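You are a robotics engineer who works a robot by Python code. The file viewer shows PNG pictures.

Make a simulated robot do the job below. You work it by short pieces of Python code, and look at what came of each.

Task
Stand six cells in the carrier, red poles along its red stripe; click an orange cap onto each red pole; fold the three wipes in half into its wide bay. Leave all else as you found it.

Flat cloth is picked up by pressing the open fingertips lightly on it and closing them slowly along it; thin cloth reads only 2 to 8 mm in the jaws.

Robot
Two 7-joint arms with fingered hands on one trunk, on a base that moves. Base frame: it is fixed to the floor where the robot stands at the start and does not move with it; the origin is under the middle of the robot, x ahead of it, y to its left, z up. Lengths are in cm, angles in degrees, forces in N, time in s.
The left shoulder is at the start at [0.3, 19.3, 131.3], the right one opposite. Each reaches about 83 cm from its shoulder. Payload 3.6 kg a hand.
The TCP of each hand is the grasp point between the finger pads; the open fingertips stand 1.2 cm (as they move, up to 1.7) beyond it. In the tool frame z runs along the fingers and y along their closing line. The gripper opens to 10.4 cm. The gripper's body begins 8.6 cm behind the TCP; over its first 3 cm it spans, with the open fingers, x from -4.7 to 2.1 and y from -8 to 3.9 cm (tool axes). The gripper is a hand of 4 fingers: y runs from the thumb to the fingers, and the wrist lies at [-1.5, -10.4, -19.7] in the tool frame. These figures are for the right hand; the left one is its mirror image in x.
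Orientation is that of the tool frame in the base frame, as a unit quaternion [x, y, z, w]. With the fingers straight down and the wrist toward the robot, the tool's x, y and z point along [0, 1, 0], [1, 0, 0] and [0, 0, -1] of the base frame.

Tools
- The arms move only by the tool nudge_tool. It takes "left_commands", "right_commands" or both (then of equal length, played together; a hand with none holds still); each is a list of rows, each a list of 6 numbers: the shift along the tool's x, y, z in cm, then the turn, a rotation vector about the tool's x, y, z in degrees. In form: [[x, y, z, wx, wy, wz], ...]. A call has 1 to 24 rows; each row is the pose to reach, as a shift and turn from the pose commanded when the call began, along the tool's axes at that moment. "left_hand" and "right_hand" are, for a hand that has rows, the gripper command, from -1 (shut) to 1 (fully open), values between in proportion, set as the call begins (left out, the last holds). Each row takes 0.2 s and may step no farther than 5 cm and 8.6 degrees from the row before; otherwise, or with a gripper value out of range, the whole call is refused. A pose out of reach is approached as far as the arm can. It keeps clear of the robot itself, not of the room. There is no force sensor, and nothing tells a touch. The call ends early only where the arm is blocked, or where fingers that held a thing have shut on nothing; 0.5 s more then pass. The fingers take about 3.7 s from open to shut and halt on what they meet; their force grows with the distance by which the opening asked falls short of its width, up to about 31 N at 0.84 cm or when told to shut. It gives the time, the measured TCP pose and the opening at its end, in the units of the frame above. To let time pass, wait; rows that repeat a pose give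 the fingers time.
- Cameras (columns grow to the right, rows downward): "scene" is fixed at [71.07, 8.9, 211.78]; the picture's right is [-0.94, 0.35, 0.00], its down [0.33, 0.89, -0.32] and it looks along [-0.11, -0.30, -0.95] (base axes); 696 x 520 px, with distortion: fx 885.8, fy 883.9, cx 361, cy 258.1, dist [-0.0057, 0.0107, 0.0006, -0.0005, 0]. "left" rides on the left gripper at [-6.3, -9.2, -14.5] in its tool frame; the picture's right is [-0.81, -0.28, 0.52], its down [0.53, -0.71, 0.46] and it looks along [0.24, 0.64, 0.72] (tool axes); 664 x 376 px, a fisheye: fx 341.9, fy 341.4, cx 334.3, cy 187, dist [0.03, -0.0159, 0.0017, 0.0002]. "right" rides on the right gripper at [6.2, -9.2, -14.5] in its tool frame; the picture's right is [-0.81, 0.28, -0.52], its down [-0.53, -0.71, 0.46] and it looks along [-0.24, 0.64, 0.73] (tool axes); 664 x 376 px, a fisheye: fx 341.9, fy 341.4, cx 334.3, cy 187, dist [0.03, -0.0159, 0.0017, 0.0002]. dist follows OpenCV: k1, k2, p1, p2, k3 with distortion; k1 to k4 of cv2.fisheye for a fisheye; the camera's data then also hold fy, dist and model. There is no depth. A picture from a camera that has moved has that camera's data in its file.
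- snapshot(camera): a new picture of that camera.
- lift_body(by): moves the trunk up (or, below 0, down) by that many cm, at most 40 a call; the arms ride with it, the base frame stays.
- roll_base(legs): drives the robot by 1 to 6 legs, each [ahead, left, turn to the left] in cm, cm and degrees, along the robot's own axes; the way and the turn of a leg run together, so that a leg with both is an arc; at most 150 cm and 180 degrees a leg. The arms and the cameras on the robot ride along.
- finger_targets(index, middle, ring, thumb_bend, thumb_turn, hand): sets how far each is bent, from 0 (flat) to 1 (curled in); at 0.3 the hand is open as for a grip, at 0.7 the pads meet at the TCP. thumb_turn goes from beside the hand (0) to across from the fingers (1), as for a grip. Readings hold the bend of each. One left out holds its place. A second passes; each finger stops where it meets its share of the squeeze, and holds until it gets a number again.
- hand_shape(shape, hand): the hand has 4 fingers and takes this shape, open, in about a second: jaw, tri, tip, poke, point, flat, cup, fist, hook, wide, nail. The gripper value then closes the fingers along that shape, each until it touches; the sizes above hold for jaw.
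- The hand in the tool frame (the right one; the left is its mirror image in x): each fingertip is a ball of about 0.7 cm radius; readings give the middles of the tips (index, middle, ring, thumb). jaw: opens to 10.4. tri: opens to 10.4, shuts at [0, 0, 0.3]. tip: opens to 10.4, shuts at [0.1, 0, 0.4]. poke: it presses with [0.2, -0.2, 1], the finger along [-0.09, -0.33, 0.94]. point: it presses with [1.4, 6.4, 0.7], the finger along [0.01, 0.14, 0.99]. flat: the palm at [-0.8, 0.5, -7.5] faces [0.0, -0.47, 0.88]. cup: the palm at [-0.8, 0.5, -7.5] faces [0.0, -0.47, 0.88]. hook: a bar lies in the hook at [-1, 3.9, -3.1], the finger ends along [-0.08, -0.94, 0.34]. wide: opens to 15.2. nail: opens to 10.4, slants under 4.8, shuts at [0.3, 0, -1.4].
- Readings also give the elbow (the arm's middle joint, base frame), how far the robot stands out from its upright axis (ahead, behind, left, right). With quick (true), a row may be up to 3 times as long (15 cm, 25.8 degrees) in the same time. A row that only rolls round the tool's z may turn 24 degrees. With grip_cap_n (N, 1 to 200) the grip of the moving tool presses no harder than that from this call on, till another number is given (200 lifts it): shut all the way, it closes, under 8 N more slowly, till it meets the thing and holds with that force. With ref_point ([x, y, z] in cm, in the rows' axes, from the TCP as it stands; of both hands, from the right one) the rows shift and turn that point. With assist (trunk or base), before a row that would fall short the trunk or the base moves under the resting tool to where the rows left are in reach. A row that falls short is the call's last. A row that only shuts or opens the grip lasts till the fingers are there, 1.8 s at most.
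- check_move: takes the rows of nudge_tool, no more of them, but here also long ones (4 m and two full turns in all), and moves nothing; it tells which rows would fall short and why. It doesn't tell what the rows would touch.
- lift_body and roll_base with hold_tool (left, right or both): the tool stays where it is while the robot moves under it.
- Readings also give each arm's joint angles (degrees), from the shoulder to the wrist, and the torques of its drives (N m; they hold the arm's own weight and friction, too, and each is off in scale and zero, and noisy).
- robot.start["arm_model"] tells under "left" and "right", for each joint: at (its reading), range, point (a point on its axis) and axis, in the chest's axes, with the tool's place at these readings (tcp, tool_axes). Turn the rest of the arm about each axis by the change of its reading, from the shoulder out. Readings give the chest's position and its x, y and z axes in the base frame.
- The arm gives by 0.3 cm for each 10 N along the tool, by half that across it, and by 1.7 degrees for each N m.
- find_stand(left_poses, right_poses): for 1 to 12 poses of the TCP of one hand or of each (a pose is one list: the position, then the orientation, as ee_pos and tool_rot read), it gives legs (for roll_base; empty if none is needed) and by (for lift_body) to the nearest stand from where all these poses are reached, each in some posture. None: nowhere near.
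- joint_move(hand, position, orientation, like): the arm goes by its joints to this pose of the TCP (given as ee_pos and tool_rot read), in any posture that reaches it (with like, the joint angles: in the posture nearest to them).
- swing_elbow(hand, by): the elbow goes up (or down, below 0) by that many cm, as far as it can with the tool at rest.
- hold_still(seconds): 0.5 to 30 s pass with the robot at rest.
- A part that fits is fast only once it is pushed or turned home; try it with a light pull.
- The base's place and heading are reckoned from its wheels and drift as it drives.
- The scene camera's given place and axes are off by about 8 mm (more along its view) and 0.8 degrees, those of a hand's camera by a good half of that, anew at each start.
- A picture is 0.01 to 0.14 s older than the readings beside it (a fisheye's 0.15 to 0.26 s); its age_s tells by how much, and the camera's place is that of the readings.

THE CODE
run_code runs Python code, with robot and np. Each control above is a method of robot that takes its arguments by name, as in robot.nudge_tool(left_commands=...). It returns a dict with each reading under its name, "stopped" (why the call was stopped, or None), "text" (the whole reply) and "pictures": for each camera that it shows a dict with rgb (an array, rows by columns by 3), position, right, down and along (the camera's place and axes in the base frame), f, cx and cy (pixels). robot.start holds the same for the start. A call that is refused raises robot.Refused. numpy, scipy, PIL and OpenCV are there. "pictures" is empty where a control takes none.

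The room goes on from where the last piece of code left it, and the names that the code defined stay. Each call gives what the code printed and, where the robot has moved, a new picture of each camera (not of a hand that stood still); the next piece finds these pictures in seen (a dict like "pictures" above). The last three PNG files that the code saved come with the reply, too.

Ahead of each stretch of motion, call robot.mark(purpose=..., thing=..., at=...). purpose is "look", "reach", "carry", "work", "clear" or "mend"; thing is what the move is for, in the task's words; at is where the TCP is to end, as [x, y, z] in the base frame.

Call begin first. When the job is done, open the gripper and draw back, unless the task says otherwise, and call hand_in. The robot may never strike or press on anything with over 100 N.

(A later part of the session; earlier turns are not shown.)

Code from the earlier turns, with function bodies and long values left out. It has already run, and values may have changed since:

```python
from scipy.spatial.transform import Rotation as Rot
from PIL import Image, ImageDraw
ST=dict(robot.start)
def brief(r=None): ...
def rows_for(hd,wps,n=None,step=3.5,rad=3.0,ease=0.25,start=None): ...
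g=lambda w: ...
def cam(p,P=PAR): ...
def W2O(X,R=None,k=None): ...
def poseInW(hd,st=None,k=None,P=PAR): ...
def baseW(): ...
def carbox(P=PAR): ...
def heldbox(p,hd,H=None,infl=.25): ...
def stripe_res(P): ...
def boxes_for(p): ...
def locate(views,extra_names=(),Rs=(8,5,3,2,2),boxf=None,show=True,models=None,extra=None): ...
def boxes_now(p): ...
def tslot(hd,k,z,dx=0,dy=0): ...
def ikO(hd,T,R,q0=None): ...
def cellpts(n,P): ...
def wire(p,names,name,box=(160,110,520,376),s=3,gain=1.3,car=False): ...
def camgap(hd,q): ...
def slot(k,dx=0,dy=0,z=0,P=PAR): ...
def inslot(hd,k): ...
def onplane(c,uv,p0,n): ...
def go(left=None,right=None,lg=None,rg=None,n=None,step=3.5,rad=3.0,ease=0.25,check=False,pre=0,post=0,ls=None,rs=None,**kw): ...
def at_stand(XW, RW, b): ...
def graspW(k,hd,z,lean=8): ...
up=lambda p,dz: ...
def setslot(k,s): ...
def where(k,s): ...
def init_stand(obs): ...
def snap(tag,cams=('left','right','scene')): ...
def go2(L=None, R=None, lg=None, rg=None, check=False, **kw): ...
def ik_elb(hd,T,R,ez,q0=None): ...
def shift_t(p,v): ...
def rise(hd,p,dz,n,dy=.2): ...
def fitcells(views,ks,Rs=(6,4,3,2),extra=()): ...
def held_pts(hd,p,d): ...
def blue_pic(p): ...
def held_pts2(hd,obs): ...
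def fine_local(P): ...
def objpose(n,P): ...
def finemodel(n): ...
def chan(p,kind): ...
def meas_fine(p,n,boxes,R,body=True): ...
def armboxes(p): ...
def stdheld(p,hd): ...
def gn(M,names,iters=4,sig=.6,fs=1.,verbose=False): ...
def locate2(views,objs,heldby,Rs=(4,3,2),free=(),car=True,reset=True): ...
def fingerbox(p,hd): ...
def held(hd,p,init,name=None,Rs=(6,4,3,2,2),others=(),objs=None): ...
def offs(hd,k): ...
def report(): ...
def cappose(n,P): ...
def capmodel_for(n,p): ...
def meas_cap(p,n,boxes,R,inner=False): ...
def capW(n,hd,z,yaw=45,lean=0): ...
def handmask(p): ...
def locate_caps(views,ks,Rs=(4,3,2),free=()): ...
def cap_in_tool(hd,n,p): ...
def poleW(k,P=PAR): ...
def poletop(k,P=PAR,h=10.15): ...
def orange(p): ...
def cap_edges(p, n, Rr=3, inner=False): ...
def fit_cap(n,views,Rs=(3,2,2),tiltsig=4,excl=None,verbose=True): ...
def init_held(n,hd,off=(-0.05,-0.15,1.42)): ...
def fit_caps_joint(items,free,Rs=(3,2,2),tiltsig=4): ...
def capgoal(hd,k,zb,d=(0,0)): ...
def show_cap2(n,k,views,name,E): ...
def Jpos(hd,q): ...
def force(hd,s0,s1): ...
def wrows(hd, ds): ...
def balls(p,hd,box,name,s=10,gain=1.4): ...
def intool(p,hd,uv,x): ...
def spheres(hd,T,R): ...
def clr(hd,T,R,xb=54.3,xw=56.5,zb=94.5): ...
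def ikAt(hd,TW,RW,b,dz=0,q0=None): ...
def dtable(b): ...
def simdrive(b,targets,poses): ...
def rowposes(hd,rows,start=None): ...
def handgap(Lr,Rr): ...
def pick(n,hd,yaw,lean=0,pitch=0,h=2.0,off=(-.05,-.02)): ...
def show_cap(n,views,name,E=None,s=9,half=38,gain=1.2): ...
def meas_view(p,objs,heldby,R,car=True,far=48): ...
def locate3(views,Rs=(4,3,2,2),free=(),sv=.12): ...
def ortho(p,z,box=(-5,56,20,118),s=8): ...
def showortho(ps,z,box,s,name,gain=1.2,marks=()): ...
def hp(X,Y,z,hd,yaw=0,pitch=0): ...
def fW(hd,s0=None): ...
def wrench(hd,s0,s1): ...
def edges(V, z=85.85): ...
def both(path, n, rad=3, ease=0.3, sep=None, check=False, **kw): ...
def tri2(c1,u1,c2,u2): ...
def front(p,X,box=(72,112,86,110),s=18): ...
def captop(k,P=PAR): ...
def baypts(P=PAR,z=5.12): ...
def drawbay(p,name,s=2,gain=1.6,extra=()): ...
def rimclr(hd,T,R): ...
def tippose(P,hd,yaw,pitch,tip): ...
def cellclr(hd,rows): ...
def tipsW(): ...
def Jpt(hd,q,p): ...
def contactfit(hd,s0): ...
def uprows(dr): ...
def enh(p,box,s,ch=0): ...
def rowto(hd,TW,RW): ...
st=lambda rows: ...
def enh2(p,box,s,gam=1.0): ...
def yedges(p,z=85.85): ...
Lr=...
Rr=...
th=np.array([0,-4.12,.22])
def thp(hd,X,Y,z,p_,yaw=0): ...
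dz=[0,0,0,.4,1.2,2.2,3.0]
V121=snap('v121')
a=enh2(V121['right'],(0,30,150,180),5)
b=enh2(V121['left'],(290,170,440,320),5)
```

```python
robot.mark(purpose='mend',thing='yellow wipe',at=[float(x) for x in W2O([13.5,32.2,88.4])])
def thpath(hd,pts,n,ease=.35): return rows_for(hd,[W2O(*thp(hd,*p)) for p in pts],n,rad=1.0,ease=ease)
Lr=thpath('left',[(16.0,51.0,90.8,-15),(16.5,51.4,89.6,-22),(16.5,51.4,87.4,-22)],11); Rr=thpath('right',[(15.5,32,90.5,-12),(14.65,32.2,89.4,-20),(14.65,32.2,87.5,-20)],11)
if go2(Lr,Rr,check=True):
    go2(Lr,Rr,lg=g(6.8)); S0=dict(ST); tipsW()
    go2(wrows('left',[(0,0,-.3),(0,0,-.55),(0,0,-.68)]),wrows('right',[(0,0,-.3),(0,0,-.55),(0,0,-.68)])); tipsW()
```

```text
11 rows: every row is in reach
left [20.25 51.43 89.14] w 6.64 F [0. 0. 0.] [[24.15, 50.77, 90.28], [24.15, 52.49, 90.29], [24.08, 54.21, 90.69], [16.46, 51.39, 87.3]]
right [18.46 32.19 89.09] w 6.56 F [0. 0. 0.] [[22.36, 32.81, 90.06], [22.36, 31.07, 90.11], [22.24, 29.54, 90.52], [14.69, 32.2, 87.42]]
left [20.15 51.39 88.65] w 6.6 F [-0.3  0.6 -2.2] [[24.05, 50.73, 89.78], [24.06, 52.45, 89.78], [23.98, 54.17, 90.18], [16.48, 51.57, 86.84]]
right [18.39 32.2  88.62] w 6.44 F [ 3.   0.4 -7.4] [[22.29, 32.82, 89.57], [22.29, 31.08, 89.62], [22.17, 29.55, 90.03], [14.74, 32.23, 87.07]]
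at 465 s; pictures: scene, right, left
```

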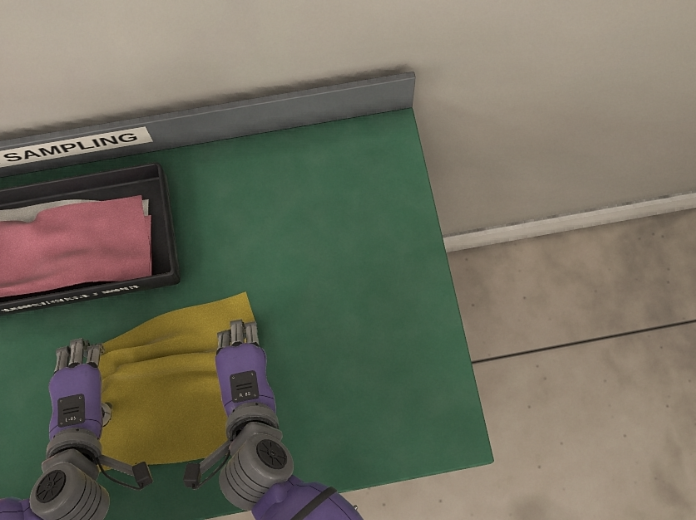

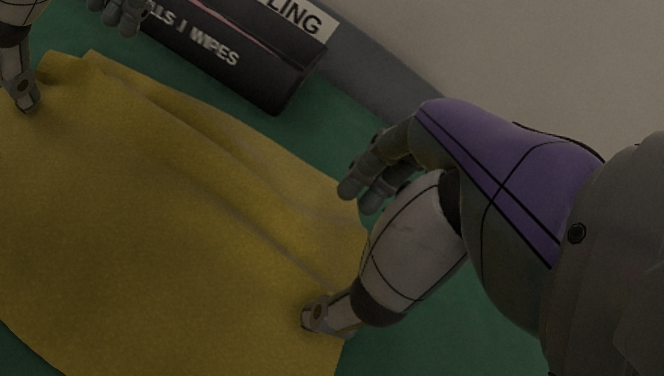

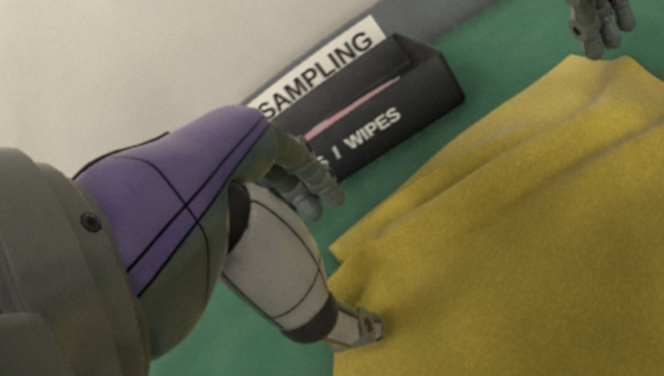

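```python
Lr=wrows('left',[(-7.3*k/15,0,0) for k in range(1,16)]); Rr=wrows('right',[(-5.0*k/15,0,.17) for k in range(1,16)])
if go2(Lr,Rr,check=True):
    go2(Lr,Rr); tipsW(); brief()
    V122=snap('v122'); Y0=[yedges(V122[c]) for c in('left','right','scene')]; print(Y0[0],Y0[1],Y0[2],sep='\n')
    showortho([V122['left'],V122['right'],V122['scene']],85.85,(-3,33,23,57),13,'o.png',gain=1.3)
    Image.fromarray(enh2(V122['scene'],(70,280,320,520),4)).save('s.png')
```

```text
15 rows: every row is in reach
left [13.08 51.41 88.61] w 7.0 F [-9.   2.1 -1.7] [[16.98, 50.76, 89.75], [16.98, 52.48, 89.76], [16.9, 54.2, 90.16], [9.38, 51.37, 86.93]]
right [13.52 32.17 88.66] w 6.64 F [-7.5  0.2 -0.9] [[17.42, 32.78, 89.63], [17.42, 31.04, 89.67], [17.3, 29.51, 90.08], [9.64, 32.14, 86.95]]
t 468.7 stopped None base [105.33, 12.16, -101.2] out [38.0, 26.0, 32.0, 45.0] chest [105.6, 13.45, 131.49] trunk [-53.6, 0.0]
  left [95.77, -18.82, 88.61] [0.977, -0.094, -0.018, 0.189] w 7.0 q [14.0, 16.0, -69.1, 112.6, -43.2, -79.9, 71.8] elb [129.0, 1.9, 100.9]
  right [76.81, -15.52, 88.66] [0.98, -0.098, -0.018, 0.171] w 6.64 q [-21.9, 37.9, -13.5, 127.2, -16.7, -42.1, 51.2] elb [69.9, 28.3, 107.9]
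{('far', 40): 26.65, ('far', 48): 26.02, ('left', 15): 53.74, ('left', 20): 53.36, ('near', 40): 5.87, ('near', 44): 6.55, ('near', 48): 6.32, ('right', 15): 29.26, ('right', 20): 29.59}
{('far', 29.5): 23.55, ('far', 33): 26.41, ('far', 36): 26.65, ('far', 40): 27.09, ('far', 44): 27.14, ('far', 48): 26.51, ('far', 50.3): 26.26, ('left', 15): 54.31, ('left', 20): 53.6, ('left', 25): 54.38, ('near', 31): 7.81, ('near', 36): 5.24, ('near', 40): 6.14, ('near', 44): 6.78, ('right', 20): 29.56}
{('far', 31): 26.6, ('far', 33): 26.6, ('far', 36): 26.75, ('far', 40): 27.23, ('far', 44): 27.14, ('far', 48): 26.51, ('far', 50.3): 26.17, ('far', 52): 26.02, ('left', 20): 53.53, ('left', 25): 54.38, ('near', 36): 5.33, ('near', 40): 6.14, ('near', 44): 6.73, ('near', 48): 6.55, ('near', 50.3): 5.87, ('near', 52): 5.29, ('right', 20): 29.3, ('right', 25): 29.56}
at 469 s; pictures: scene, right, left, o.png, s.png
```

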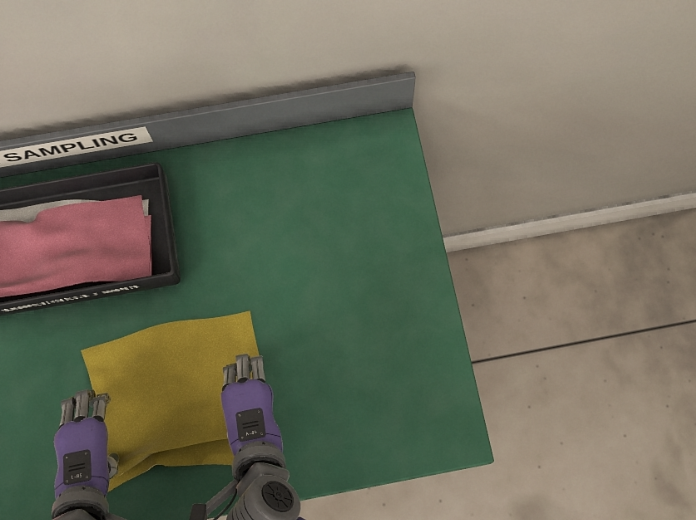

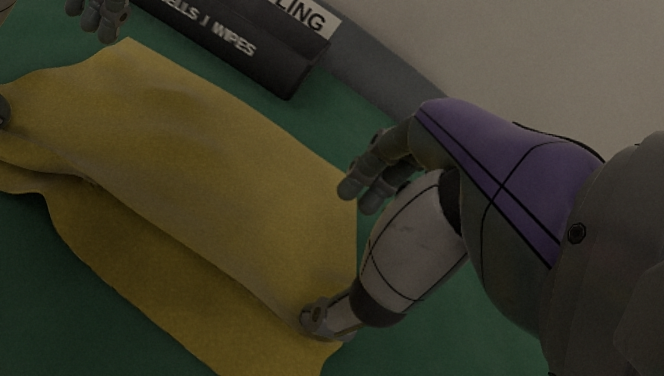

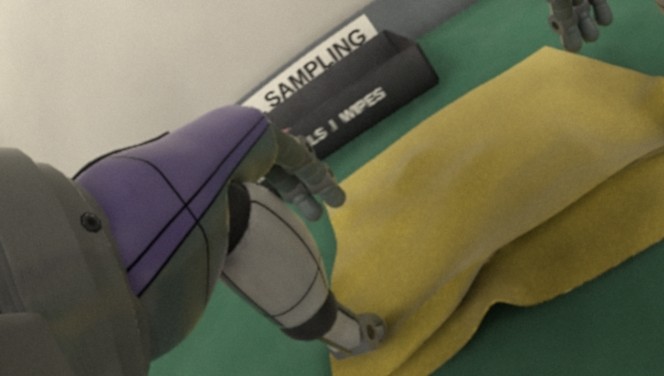

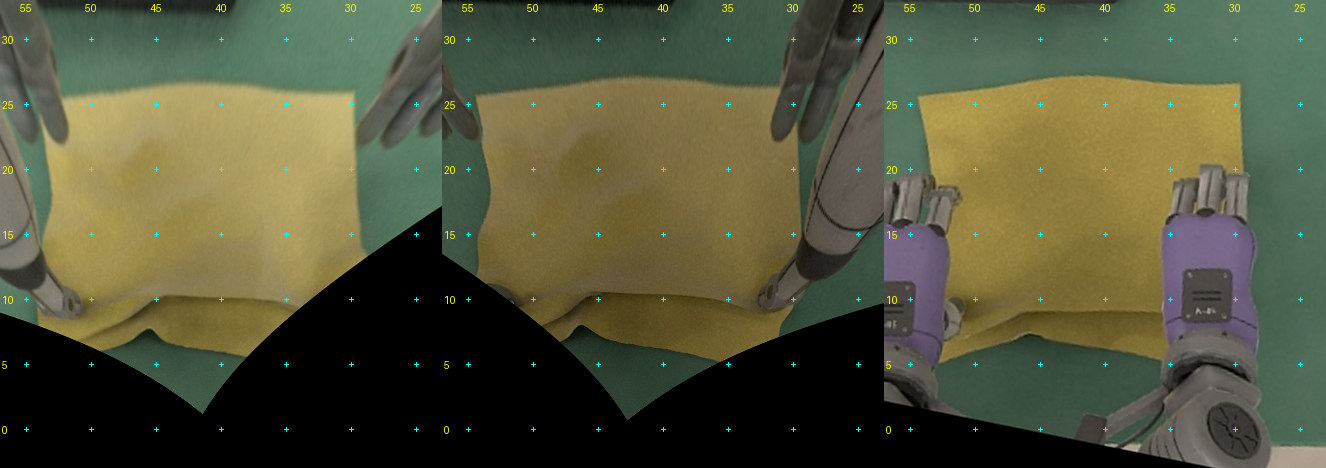

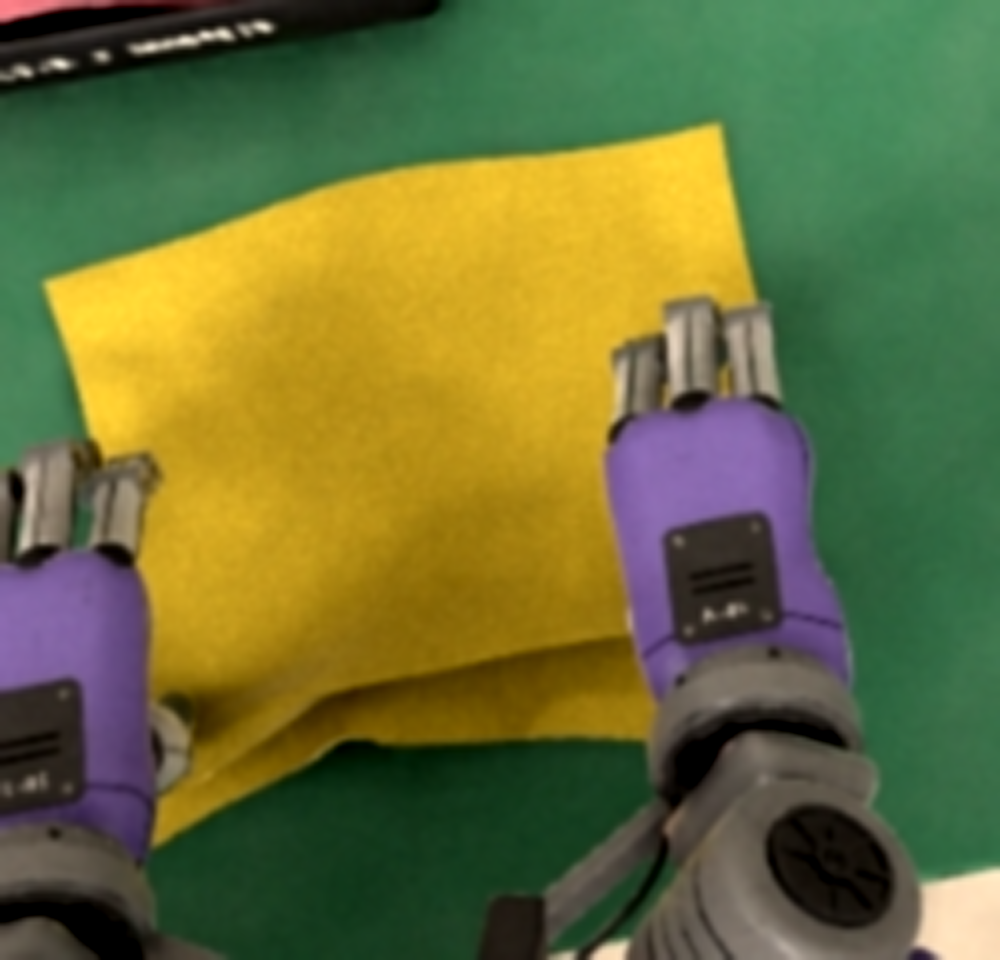

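```python
CMD={'left':thp('left',9.2,51.4,86.72,-22),'right':thp('right',9.65,32.2,86.99,-20)}
def rowc(hd,TW,RW):
    T,R=CMD[hd]; return [float(x) for x in np.r_[R.T@(TW-T),np.degrees(Rot.from_matrix(R.T@RW).as_rotvec())]]
robot.mark(purpose='reach',thing='yellow wipe',at=[float(x) for x in W2O([13.8,32.2,87.2])])
f=[.1,.3,.52,.73,.88,.96,1.]
Lr=[rowc('left',*thp('left',9.2+.15*a,51.4,86.72+.17*a,-22+22.2*a)) for a in f]; Rr=[rowc('right',*thp('right',9.65,32.2,86.99-.04*a,-20+20*a)) for a in f]
CMD={'left':thp('left',9.35,51.4,86.89,.2),'right':thp('right',9.65,32.2,86.95,0)}; print(CMD['left'][0],CMD['right'][0])
if go2(Lr,Rr,check=True):
    go2(Lr,Rr); tipsW()
    V123=snap('v123'); Y0=[yedges(V123[c]) for c in('left','right','scene')]; print(Y0[2])
    showortho([V123['left'],V123['right'],V123['scene']],85.85,(-3,33,23,57),13,'o.png',gain=1.3)
```

```text
[13.47 51.4  87.1 ] [13.77 32.2  87.17]
7 rows: every row is in reach
left [13.48 51.38 87.18] w 6.96 F [-2.2  0.6 -0.6] [[17.52, 50.74, 86.79], [17.53, 52.46, 86.79], [17.6, 54.18, 87.2], [9.22, 51.39, 86.96]]
right [13.76 32.17 87.24] w 6.72 F [-0.6 -1.8 -3.2] [[17.75, 32.79, 86.82], [17.76, 31.05, 86.87], [17.79, 29.52, 87.29], [9.32, 32.23, 86.9]]
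{('far', 31): 26.26, ('far', 33): 26.21, ('far', 36): 26.36, ('far', 40): 26.8, ('far', 44): 26.75, ('far', 48): 26.12, ('far', 50.3): 25.78, ('far', 52): 25.58, ('left', 25): 54.66, ('near', 44): 6.73, ('near', 52): 5.11, ('right', 25): 29.7}
at 471 s; pictures: scene, right, left, o.png
```

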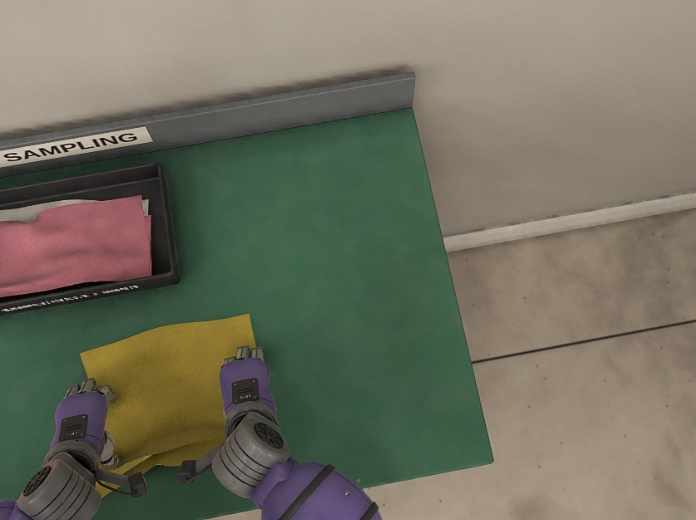

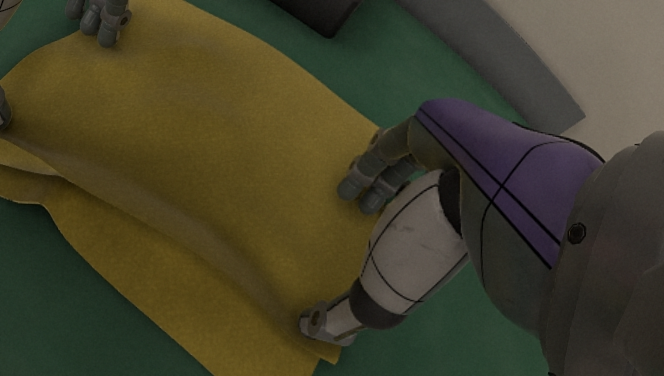

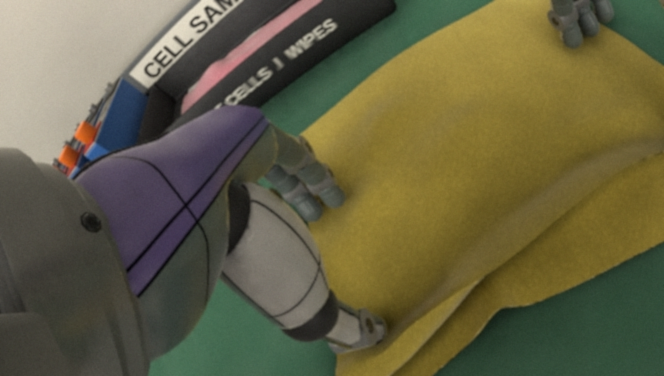

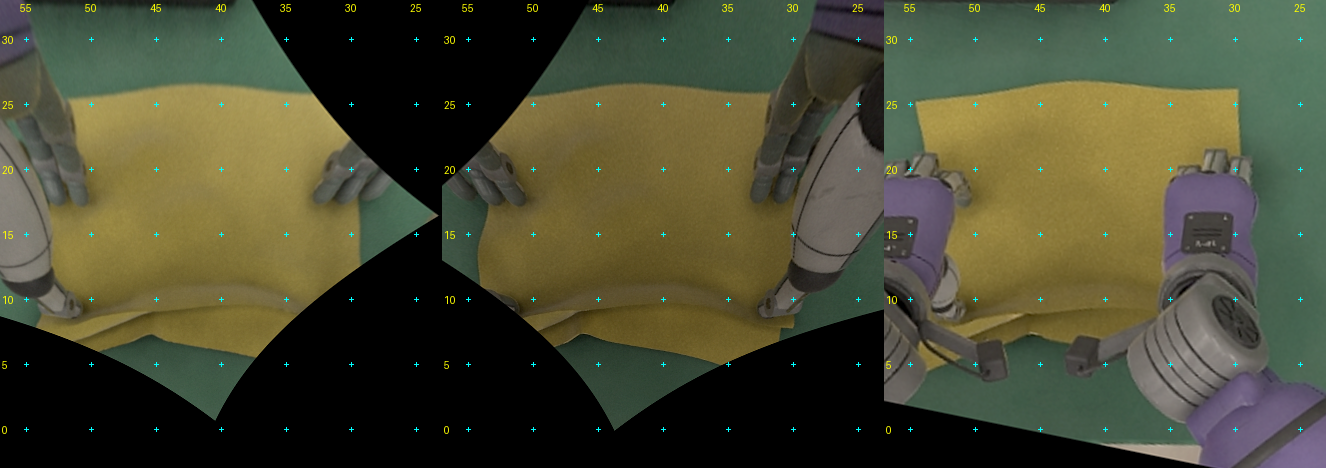

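```python
robot.mark(purpose='reach',thing='yellow wipe',at=[float(x) for x in W2O([11.9,32.2,87.2])])
Lr=wrows('left',[(-1.9*k/7,0,-.07) for k in range(1,8)]); Rr=wrows('right',[(-1.85*k/7,0,0) for k in range(1,8)])
go2(Lr,Rr,lg=g(3.1),rg=g(3.0),grip_cap_n=20); tipsW()
V124=snap('v124'); Y1=[yedges(V124[c]) for c in('left','right','scene')]; print(Y1[2])
showortho([V124['left'],V124['right'],V124['scene']],85.85,(-3,33,23,57),13,'o.png',gain=1.3)
Image.fromarray(enh2(V124['right'],(0,0,440,376),3)).save('r.png')
Image.fromarray(enh2(V124['left'],(260,0,664,376),3)).save('l.png')
```

```text
left [11.55 51.41 87.08] w 2.28 F [-2.4  0.6 -2.7] [[12.56, 50.86, 86.84], [14.0, 52.54, 86.75], [13.26, 54.18, 87.04], [10.72, 51.43, 87.08]]
right [11.97 32.15 87.2 ] w 2.04 F [-1.8 -3.2 -1.5] [[12.97, 32.68, 86.96], [14.01, 31.11, 86.8], [13.51, 29.47, 87.27], [11.11, 32.32, 87.15]]
{('far', 31): 23.06, ('far', 33): 22.92, ('far', 36): 22.92, ('far', 40): 23.16, ('far', 44): 23.01, ('far', 48): 22.14, ('far', 50.3): 21.66, ('far', 52): 21.32, ('left', 20): 54.76, ('near', 40): 6.1, ('near', 44): 6.73, ('near', 48): 6.41, ('near', 50.3): 5.74, ('right', 20): 29.85}
at 474 s; pictures: scene, right, left, o.png, r.png, l.png
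```

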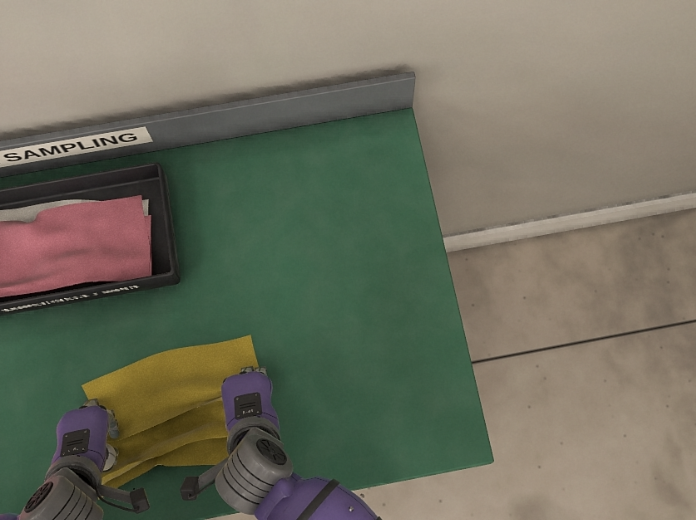

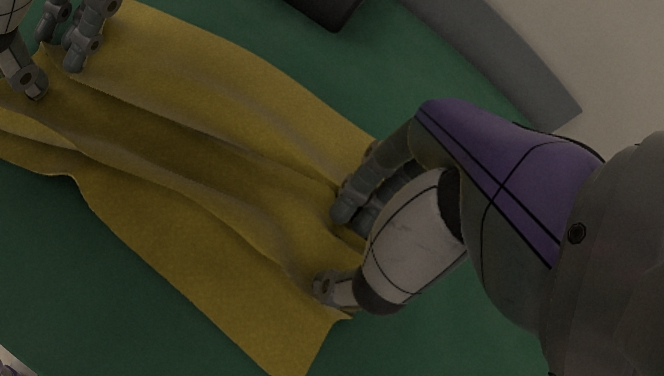

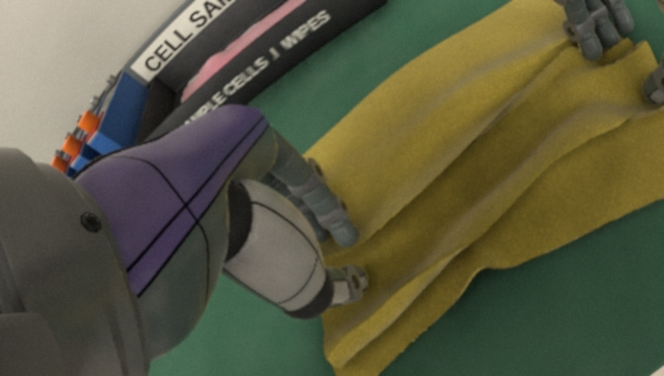

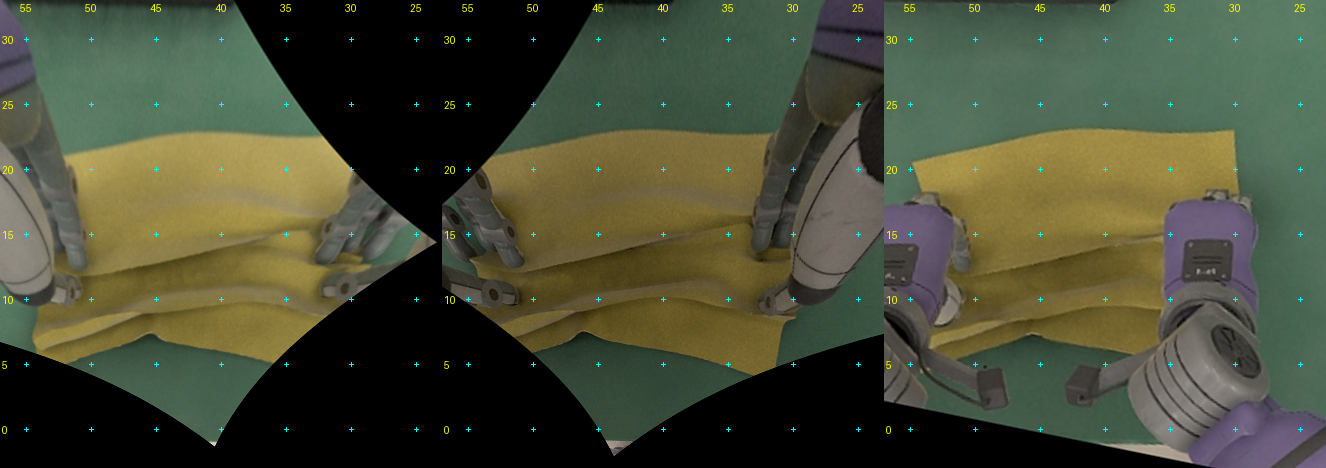

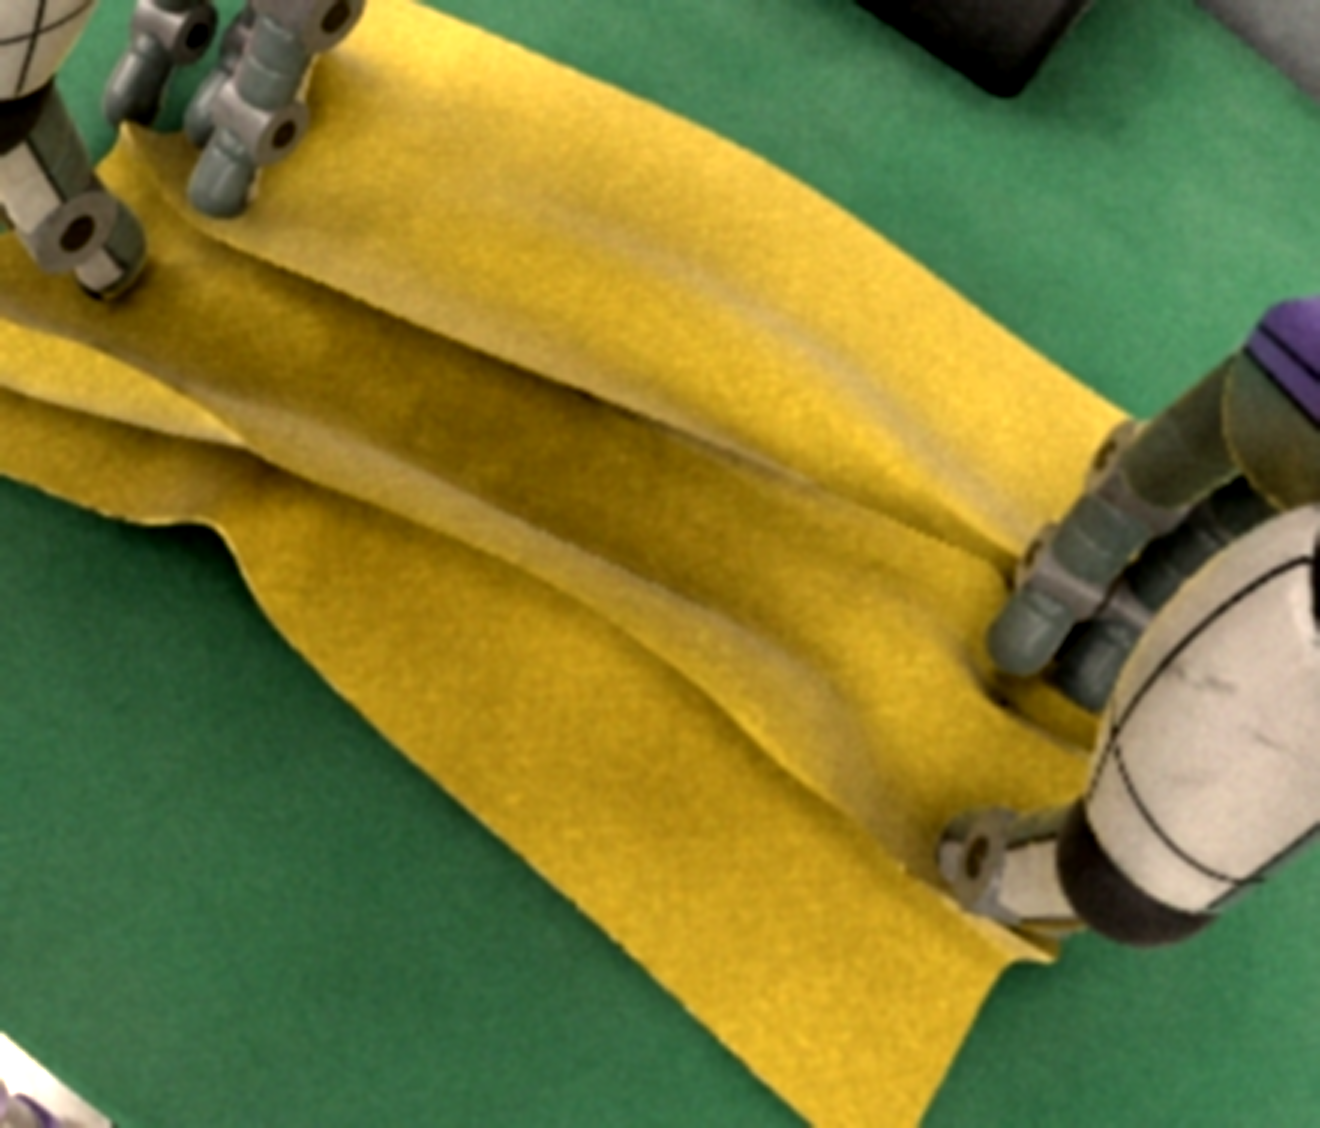

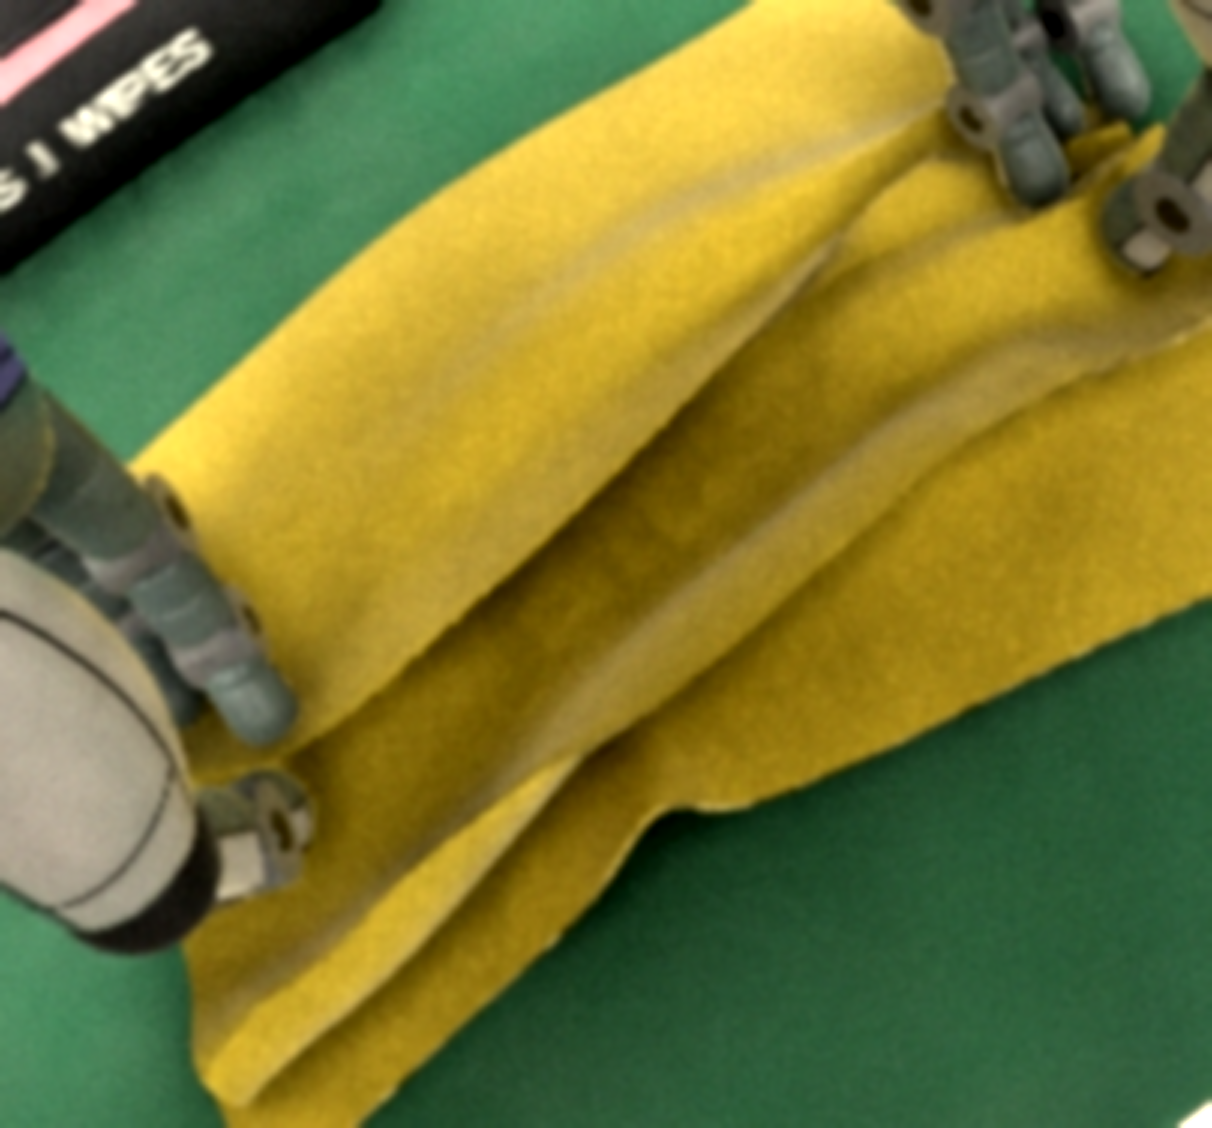

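```python
robot.mark(purpose='mend',thing='yellow wipe',at=[float(x) for x in W2O([25.8,32.3,87.2])])
def hop(hd,X,Y,z,p_,h=90.8,n=11):
    T,R=poseInW(hd)
    return rows_for(hd,[W2O(T+[.3,0,h-T[2]],R),W2O(*hp(X-.3,Y,h,hd,0,p_)),W2O(*hp(X,Y,z,hd,0,p_))],n,rad=1.5,ease=.3)
Lr,Rr=hop('left',16.6,51.5,87.75,1.5),hop('right',18.3,32.7,87.75,1.2)
if go2(Lr,Rr,check=True):
    go2(Lr,Rr); S0=dict(ST); tipsW()
    V125=snap('v125'); Y1=[yedges(V125[c]) for c in('left','right','scene')]; print(Y1[1],Y1[2])
    showortho([V125['left'],V125['right'],V125['scene']],85.85,(-3,33,23,57),13,'o.png',gain=1.3)
```

```text
11 rows: every row is in reach
STOPPED stopped in row 11 (right hand): the held thing left the tool; the commanded pose is now the measured one
left [16.64 51.52 87.69] w 2.88 F [0. 0. 0.] [[18.82, 50.89, 87.23], [18.91, 52.54, 87.25], [18.9, 54.39, 87.64], [14.29, 51.56, 87.4]]
right [18.24 32.7  87.66] w 2.88 F [0. 0. 0.] [[20.42, 33.36, 87.24], [20.42, 31.6, 87.21], [20.59, 29.98, 87.64], [15.84, 32.66, 87.34]]
{('far', 36): 22.82, ('far', 40): 23.11, ('far', 44): 22.96, ('far', 48): 22.09, ('far', 50.3): 21.61, ('near', 29.5): 12.33, ('near', 44): 6.69, ('right', 15): 29.15} {('far', 40): 23.26, ('far', 44): 23.06, ('far', 48): 22.14, ('far', 50.3): 21.66, ('left', 5): 54.38, ('near', 36): 5.2, ('near', 40): 6.05, ('near', 44): 6.73, ('near', 48): 6.41, ('near', 50.3): 5.74, ('near', 52): 5.06}
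at 477 s; pictures: scene, right, left, o.png
```

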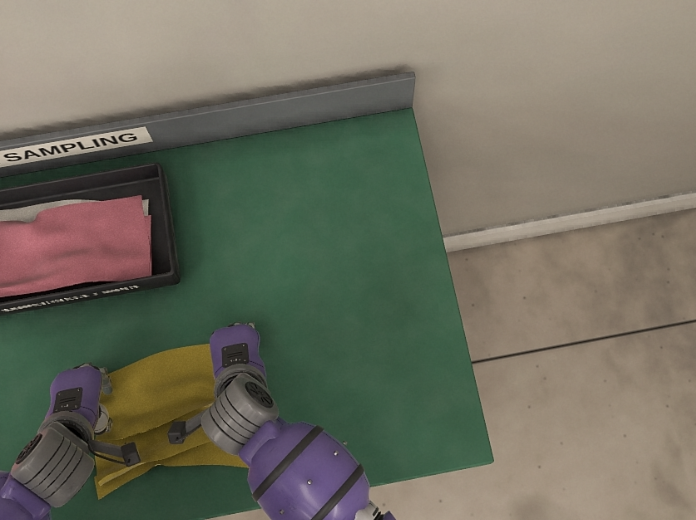

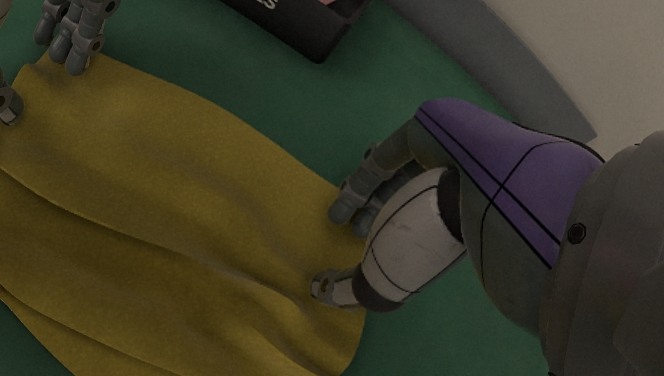

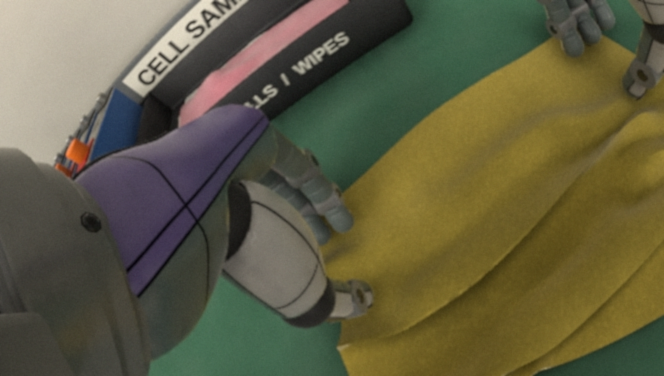

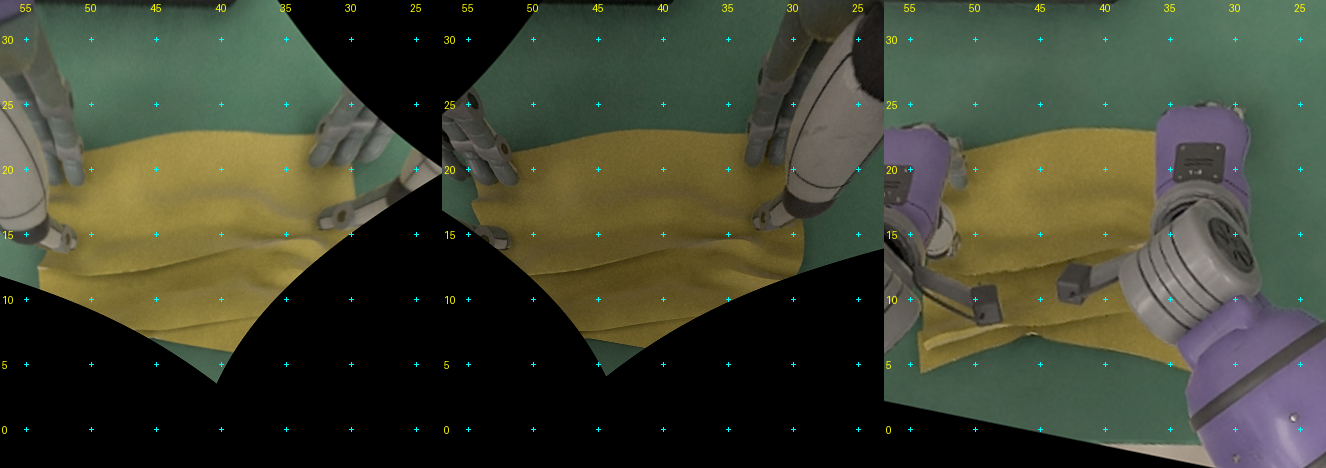

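```python
n=16; e=lambda k:(k/n)
Lr=wrows('left',[(0,0,-.35),(0,0,-.57)]+[(9.2*e(k),.3*e(k),-.57) for k in range(1,n+1)]); Rr=wrows('right',[(0,0,-.3),(0,0,-.48)]+[(7.6*e(k),-.3*e(k),-.48) for k in range(1,n+1)])
go2(Lr,Rr); tipsW()
V126=snap('v126'); Y1=[yedges(V126[c]) for c in('left','right','scene')]; print(Y1[0],Y1[1],Y1[2],sep='\n')
showortho([V126['left'],V126['right'],V126['scene']],85.85,(0,35,23,57),13,'o.png',gain=1.3)
```

```text
left [25.89 51.8  87.19] w 3.0 F [2.6 0.6 1.6] [[28.07, 51.17, 86.73], [28.16, 52.82, 86.75], [28.15, 54.67, 87.14], [23.54, 51.84, 86.9]]
right [25.85 32.43 87.25] w 2.92 F [ 5.6  0.6 -3.1] [[28.03, 33.09, 86.83], [28.02, 31.33, 86.8], [28.2, 29.71, 87.23], [23.45, 32.39, 86.92]]
{('far', 31): 26.12, ('far', 33): 26.07, ('far', 36): 26.21, ('far', 40): 26.7, ('far', 44): 26.8, ('far', 48): 26.51, ('far', 50.3): 26.46, ('far', 52): 26.46, ('right', 25): 30.14}
{('far', 31): 26.07, ('far', 33): 26.07, ('far', 36): 26.17, ('far', 40): 26.6, ('far', 44): 26.8, ('far', 48): 26.46, ('far', 50.3): 26.46, ('far', 52): 26.41, ('right', 20): 30.14}
{('far', 40): 26.84, ('far', 44): 26.99, ('far', 48): 26.65, ('far', 50.3): 26.6, ('left', 5): 54.34, ('left', 10): 54.45, ('left', 15): 54.34, ('left', 20): 54.17, ('near', 33): 4.25, ('near', 36): 5.2, ('near', 40): 6.05, ('near', 44): 6.73, ('near', 48): 6.41, ('near', 50.3): 5.69, ('near', 52): 5.06}
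at 482 s; pictures: scene, right, left, o.png
```

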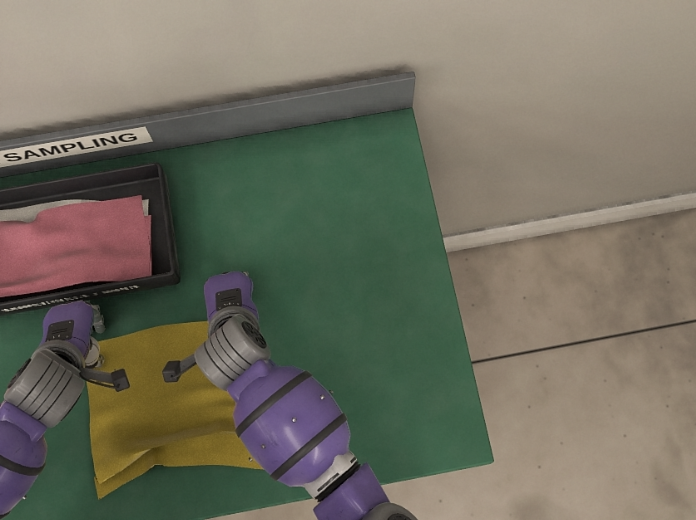

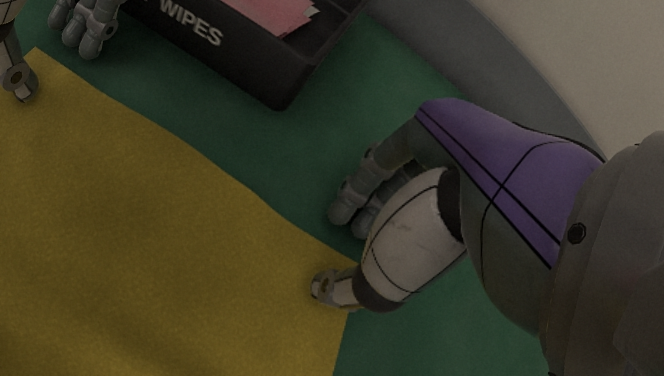

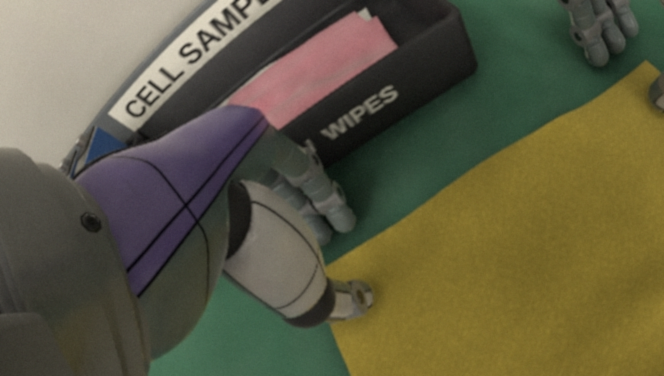

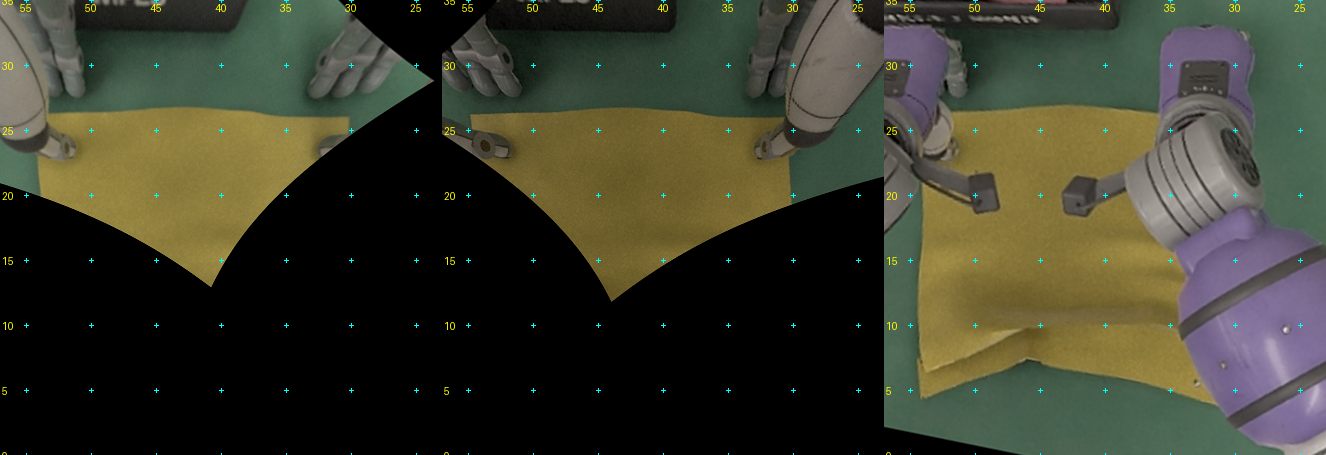

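```python
robot.mark(purpose='reach',thing='yellow wipe',at=[float(x) for x in W2O([14.75,32.9,87.2])])
def hop2(hd,X,Y,z,p_,h=91,n=14):
    T,R=poseInW(hd)
    return rows_for(hd,[W2O(T+[-.3,0,h-T[2]],R),W2O(*hp(X+.3,Y,h,hd,0,p_)),W2O(*hp(X,Y,z,hd,0,p_))],n,rad=2,ease=.3)
Lr,Rr=hop2('left',15.1,51.4,88.2,.2),hop2('right',14.75,32.9,88.2,0)
if go2(Lr,Rr,check=True):
    go2(Lr,Rr,lg=g(3.9),rg=g(3.9)); S0=dict(ST); tipsW()
    V127=snap('v127'); Y0=[yedges(V127[c]) for c in('left','right','scene')]; print(Y0[0],Y0[1],Y0[2],sep='\n')
    showortho([V127['left'],V127['right'],V127['scene']],85.85,(0,32,25,57),14,'o.png',gain=1.3)
    Image.fromarray(enh2(V127['right'],(0,0,440,376),3)).save('r.png')
    Image.fromarray(enh2(V127['left'],(260,0,664,376),3)).save('l.png')
```

```text
14 rows: every row is in reach
left [15.05 51.46 88.08] w 3.84 F [0. 0. 0.] [[17.65, 50.85, 87.69], [17.68, 52.51, 87.73], [17.76, 54.19, 88.11], [12.37, 51.47, 87.86]]
right [14.78 32.84 88.11] w 3.84 F [0. 0. 0.] [[17.43, 33.42, 87.65], [17.4, 31.7, 87.67], [17.5, 30.21, 88.09], [12.09, 32.88, 87.85]]
{('far', 31): 25.92, ('far', 33): 25.92, ('far', 36): 26.12, ('far', 40): 26.6, ('far', 44): 26.75, ('far', 48): 26.41, ('far', 50.3): 26.46, ('left', 10): 54.38, ('near', 40): 6.01, ('near', 44): 6.64, ('right', 15): 29.56, ('right', 25): 30.14}
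{('far', 33): 26.02, ('far', 36): 26.17, ('far', 40): 26.65, ('far', 44): 26.84, ('far', 48): 26.51, ('far', 50.3): 26.51, ('far', 52): 26.46, ('left', 15): 54.59, ('near', 40): 6.01, ('near', 44): 6.64, ('near', 48): 6.46, ('right', 10): 29.89}
{('far', 31): 26.26, ('far', 33): 26.26, ('far', 36): 26.36, ('far', 40): 26.84, ('far', 44): 26.99, ('far', 48): 26.65, ('far', 50.3): 26.55, ('far', 52): 26.51, ('left', 5): 54.34, ('left', 25): 54.66, ('near', 40): 6.05, ('near', 50.3): 5.74, ('near', 52): 5.06, ('right', 25): 30.07}
at 485 s; pictures: scene, right, left, o.png, r.png, l.png
```

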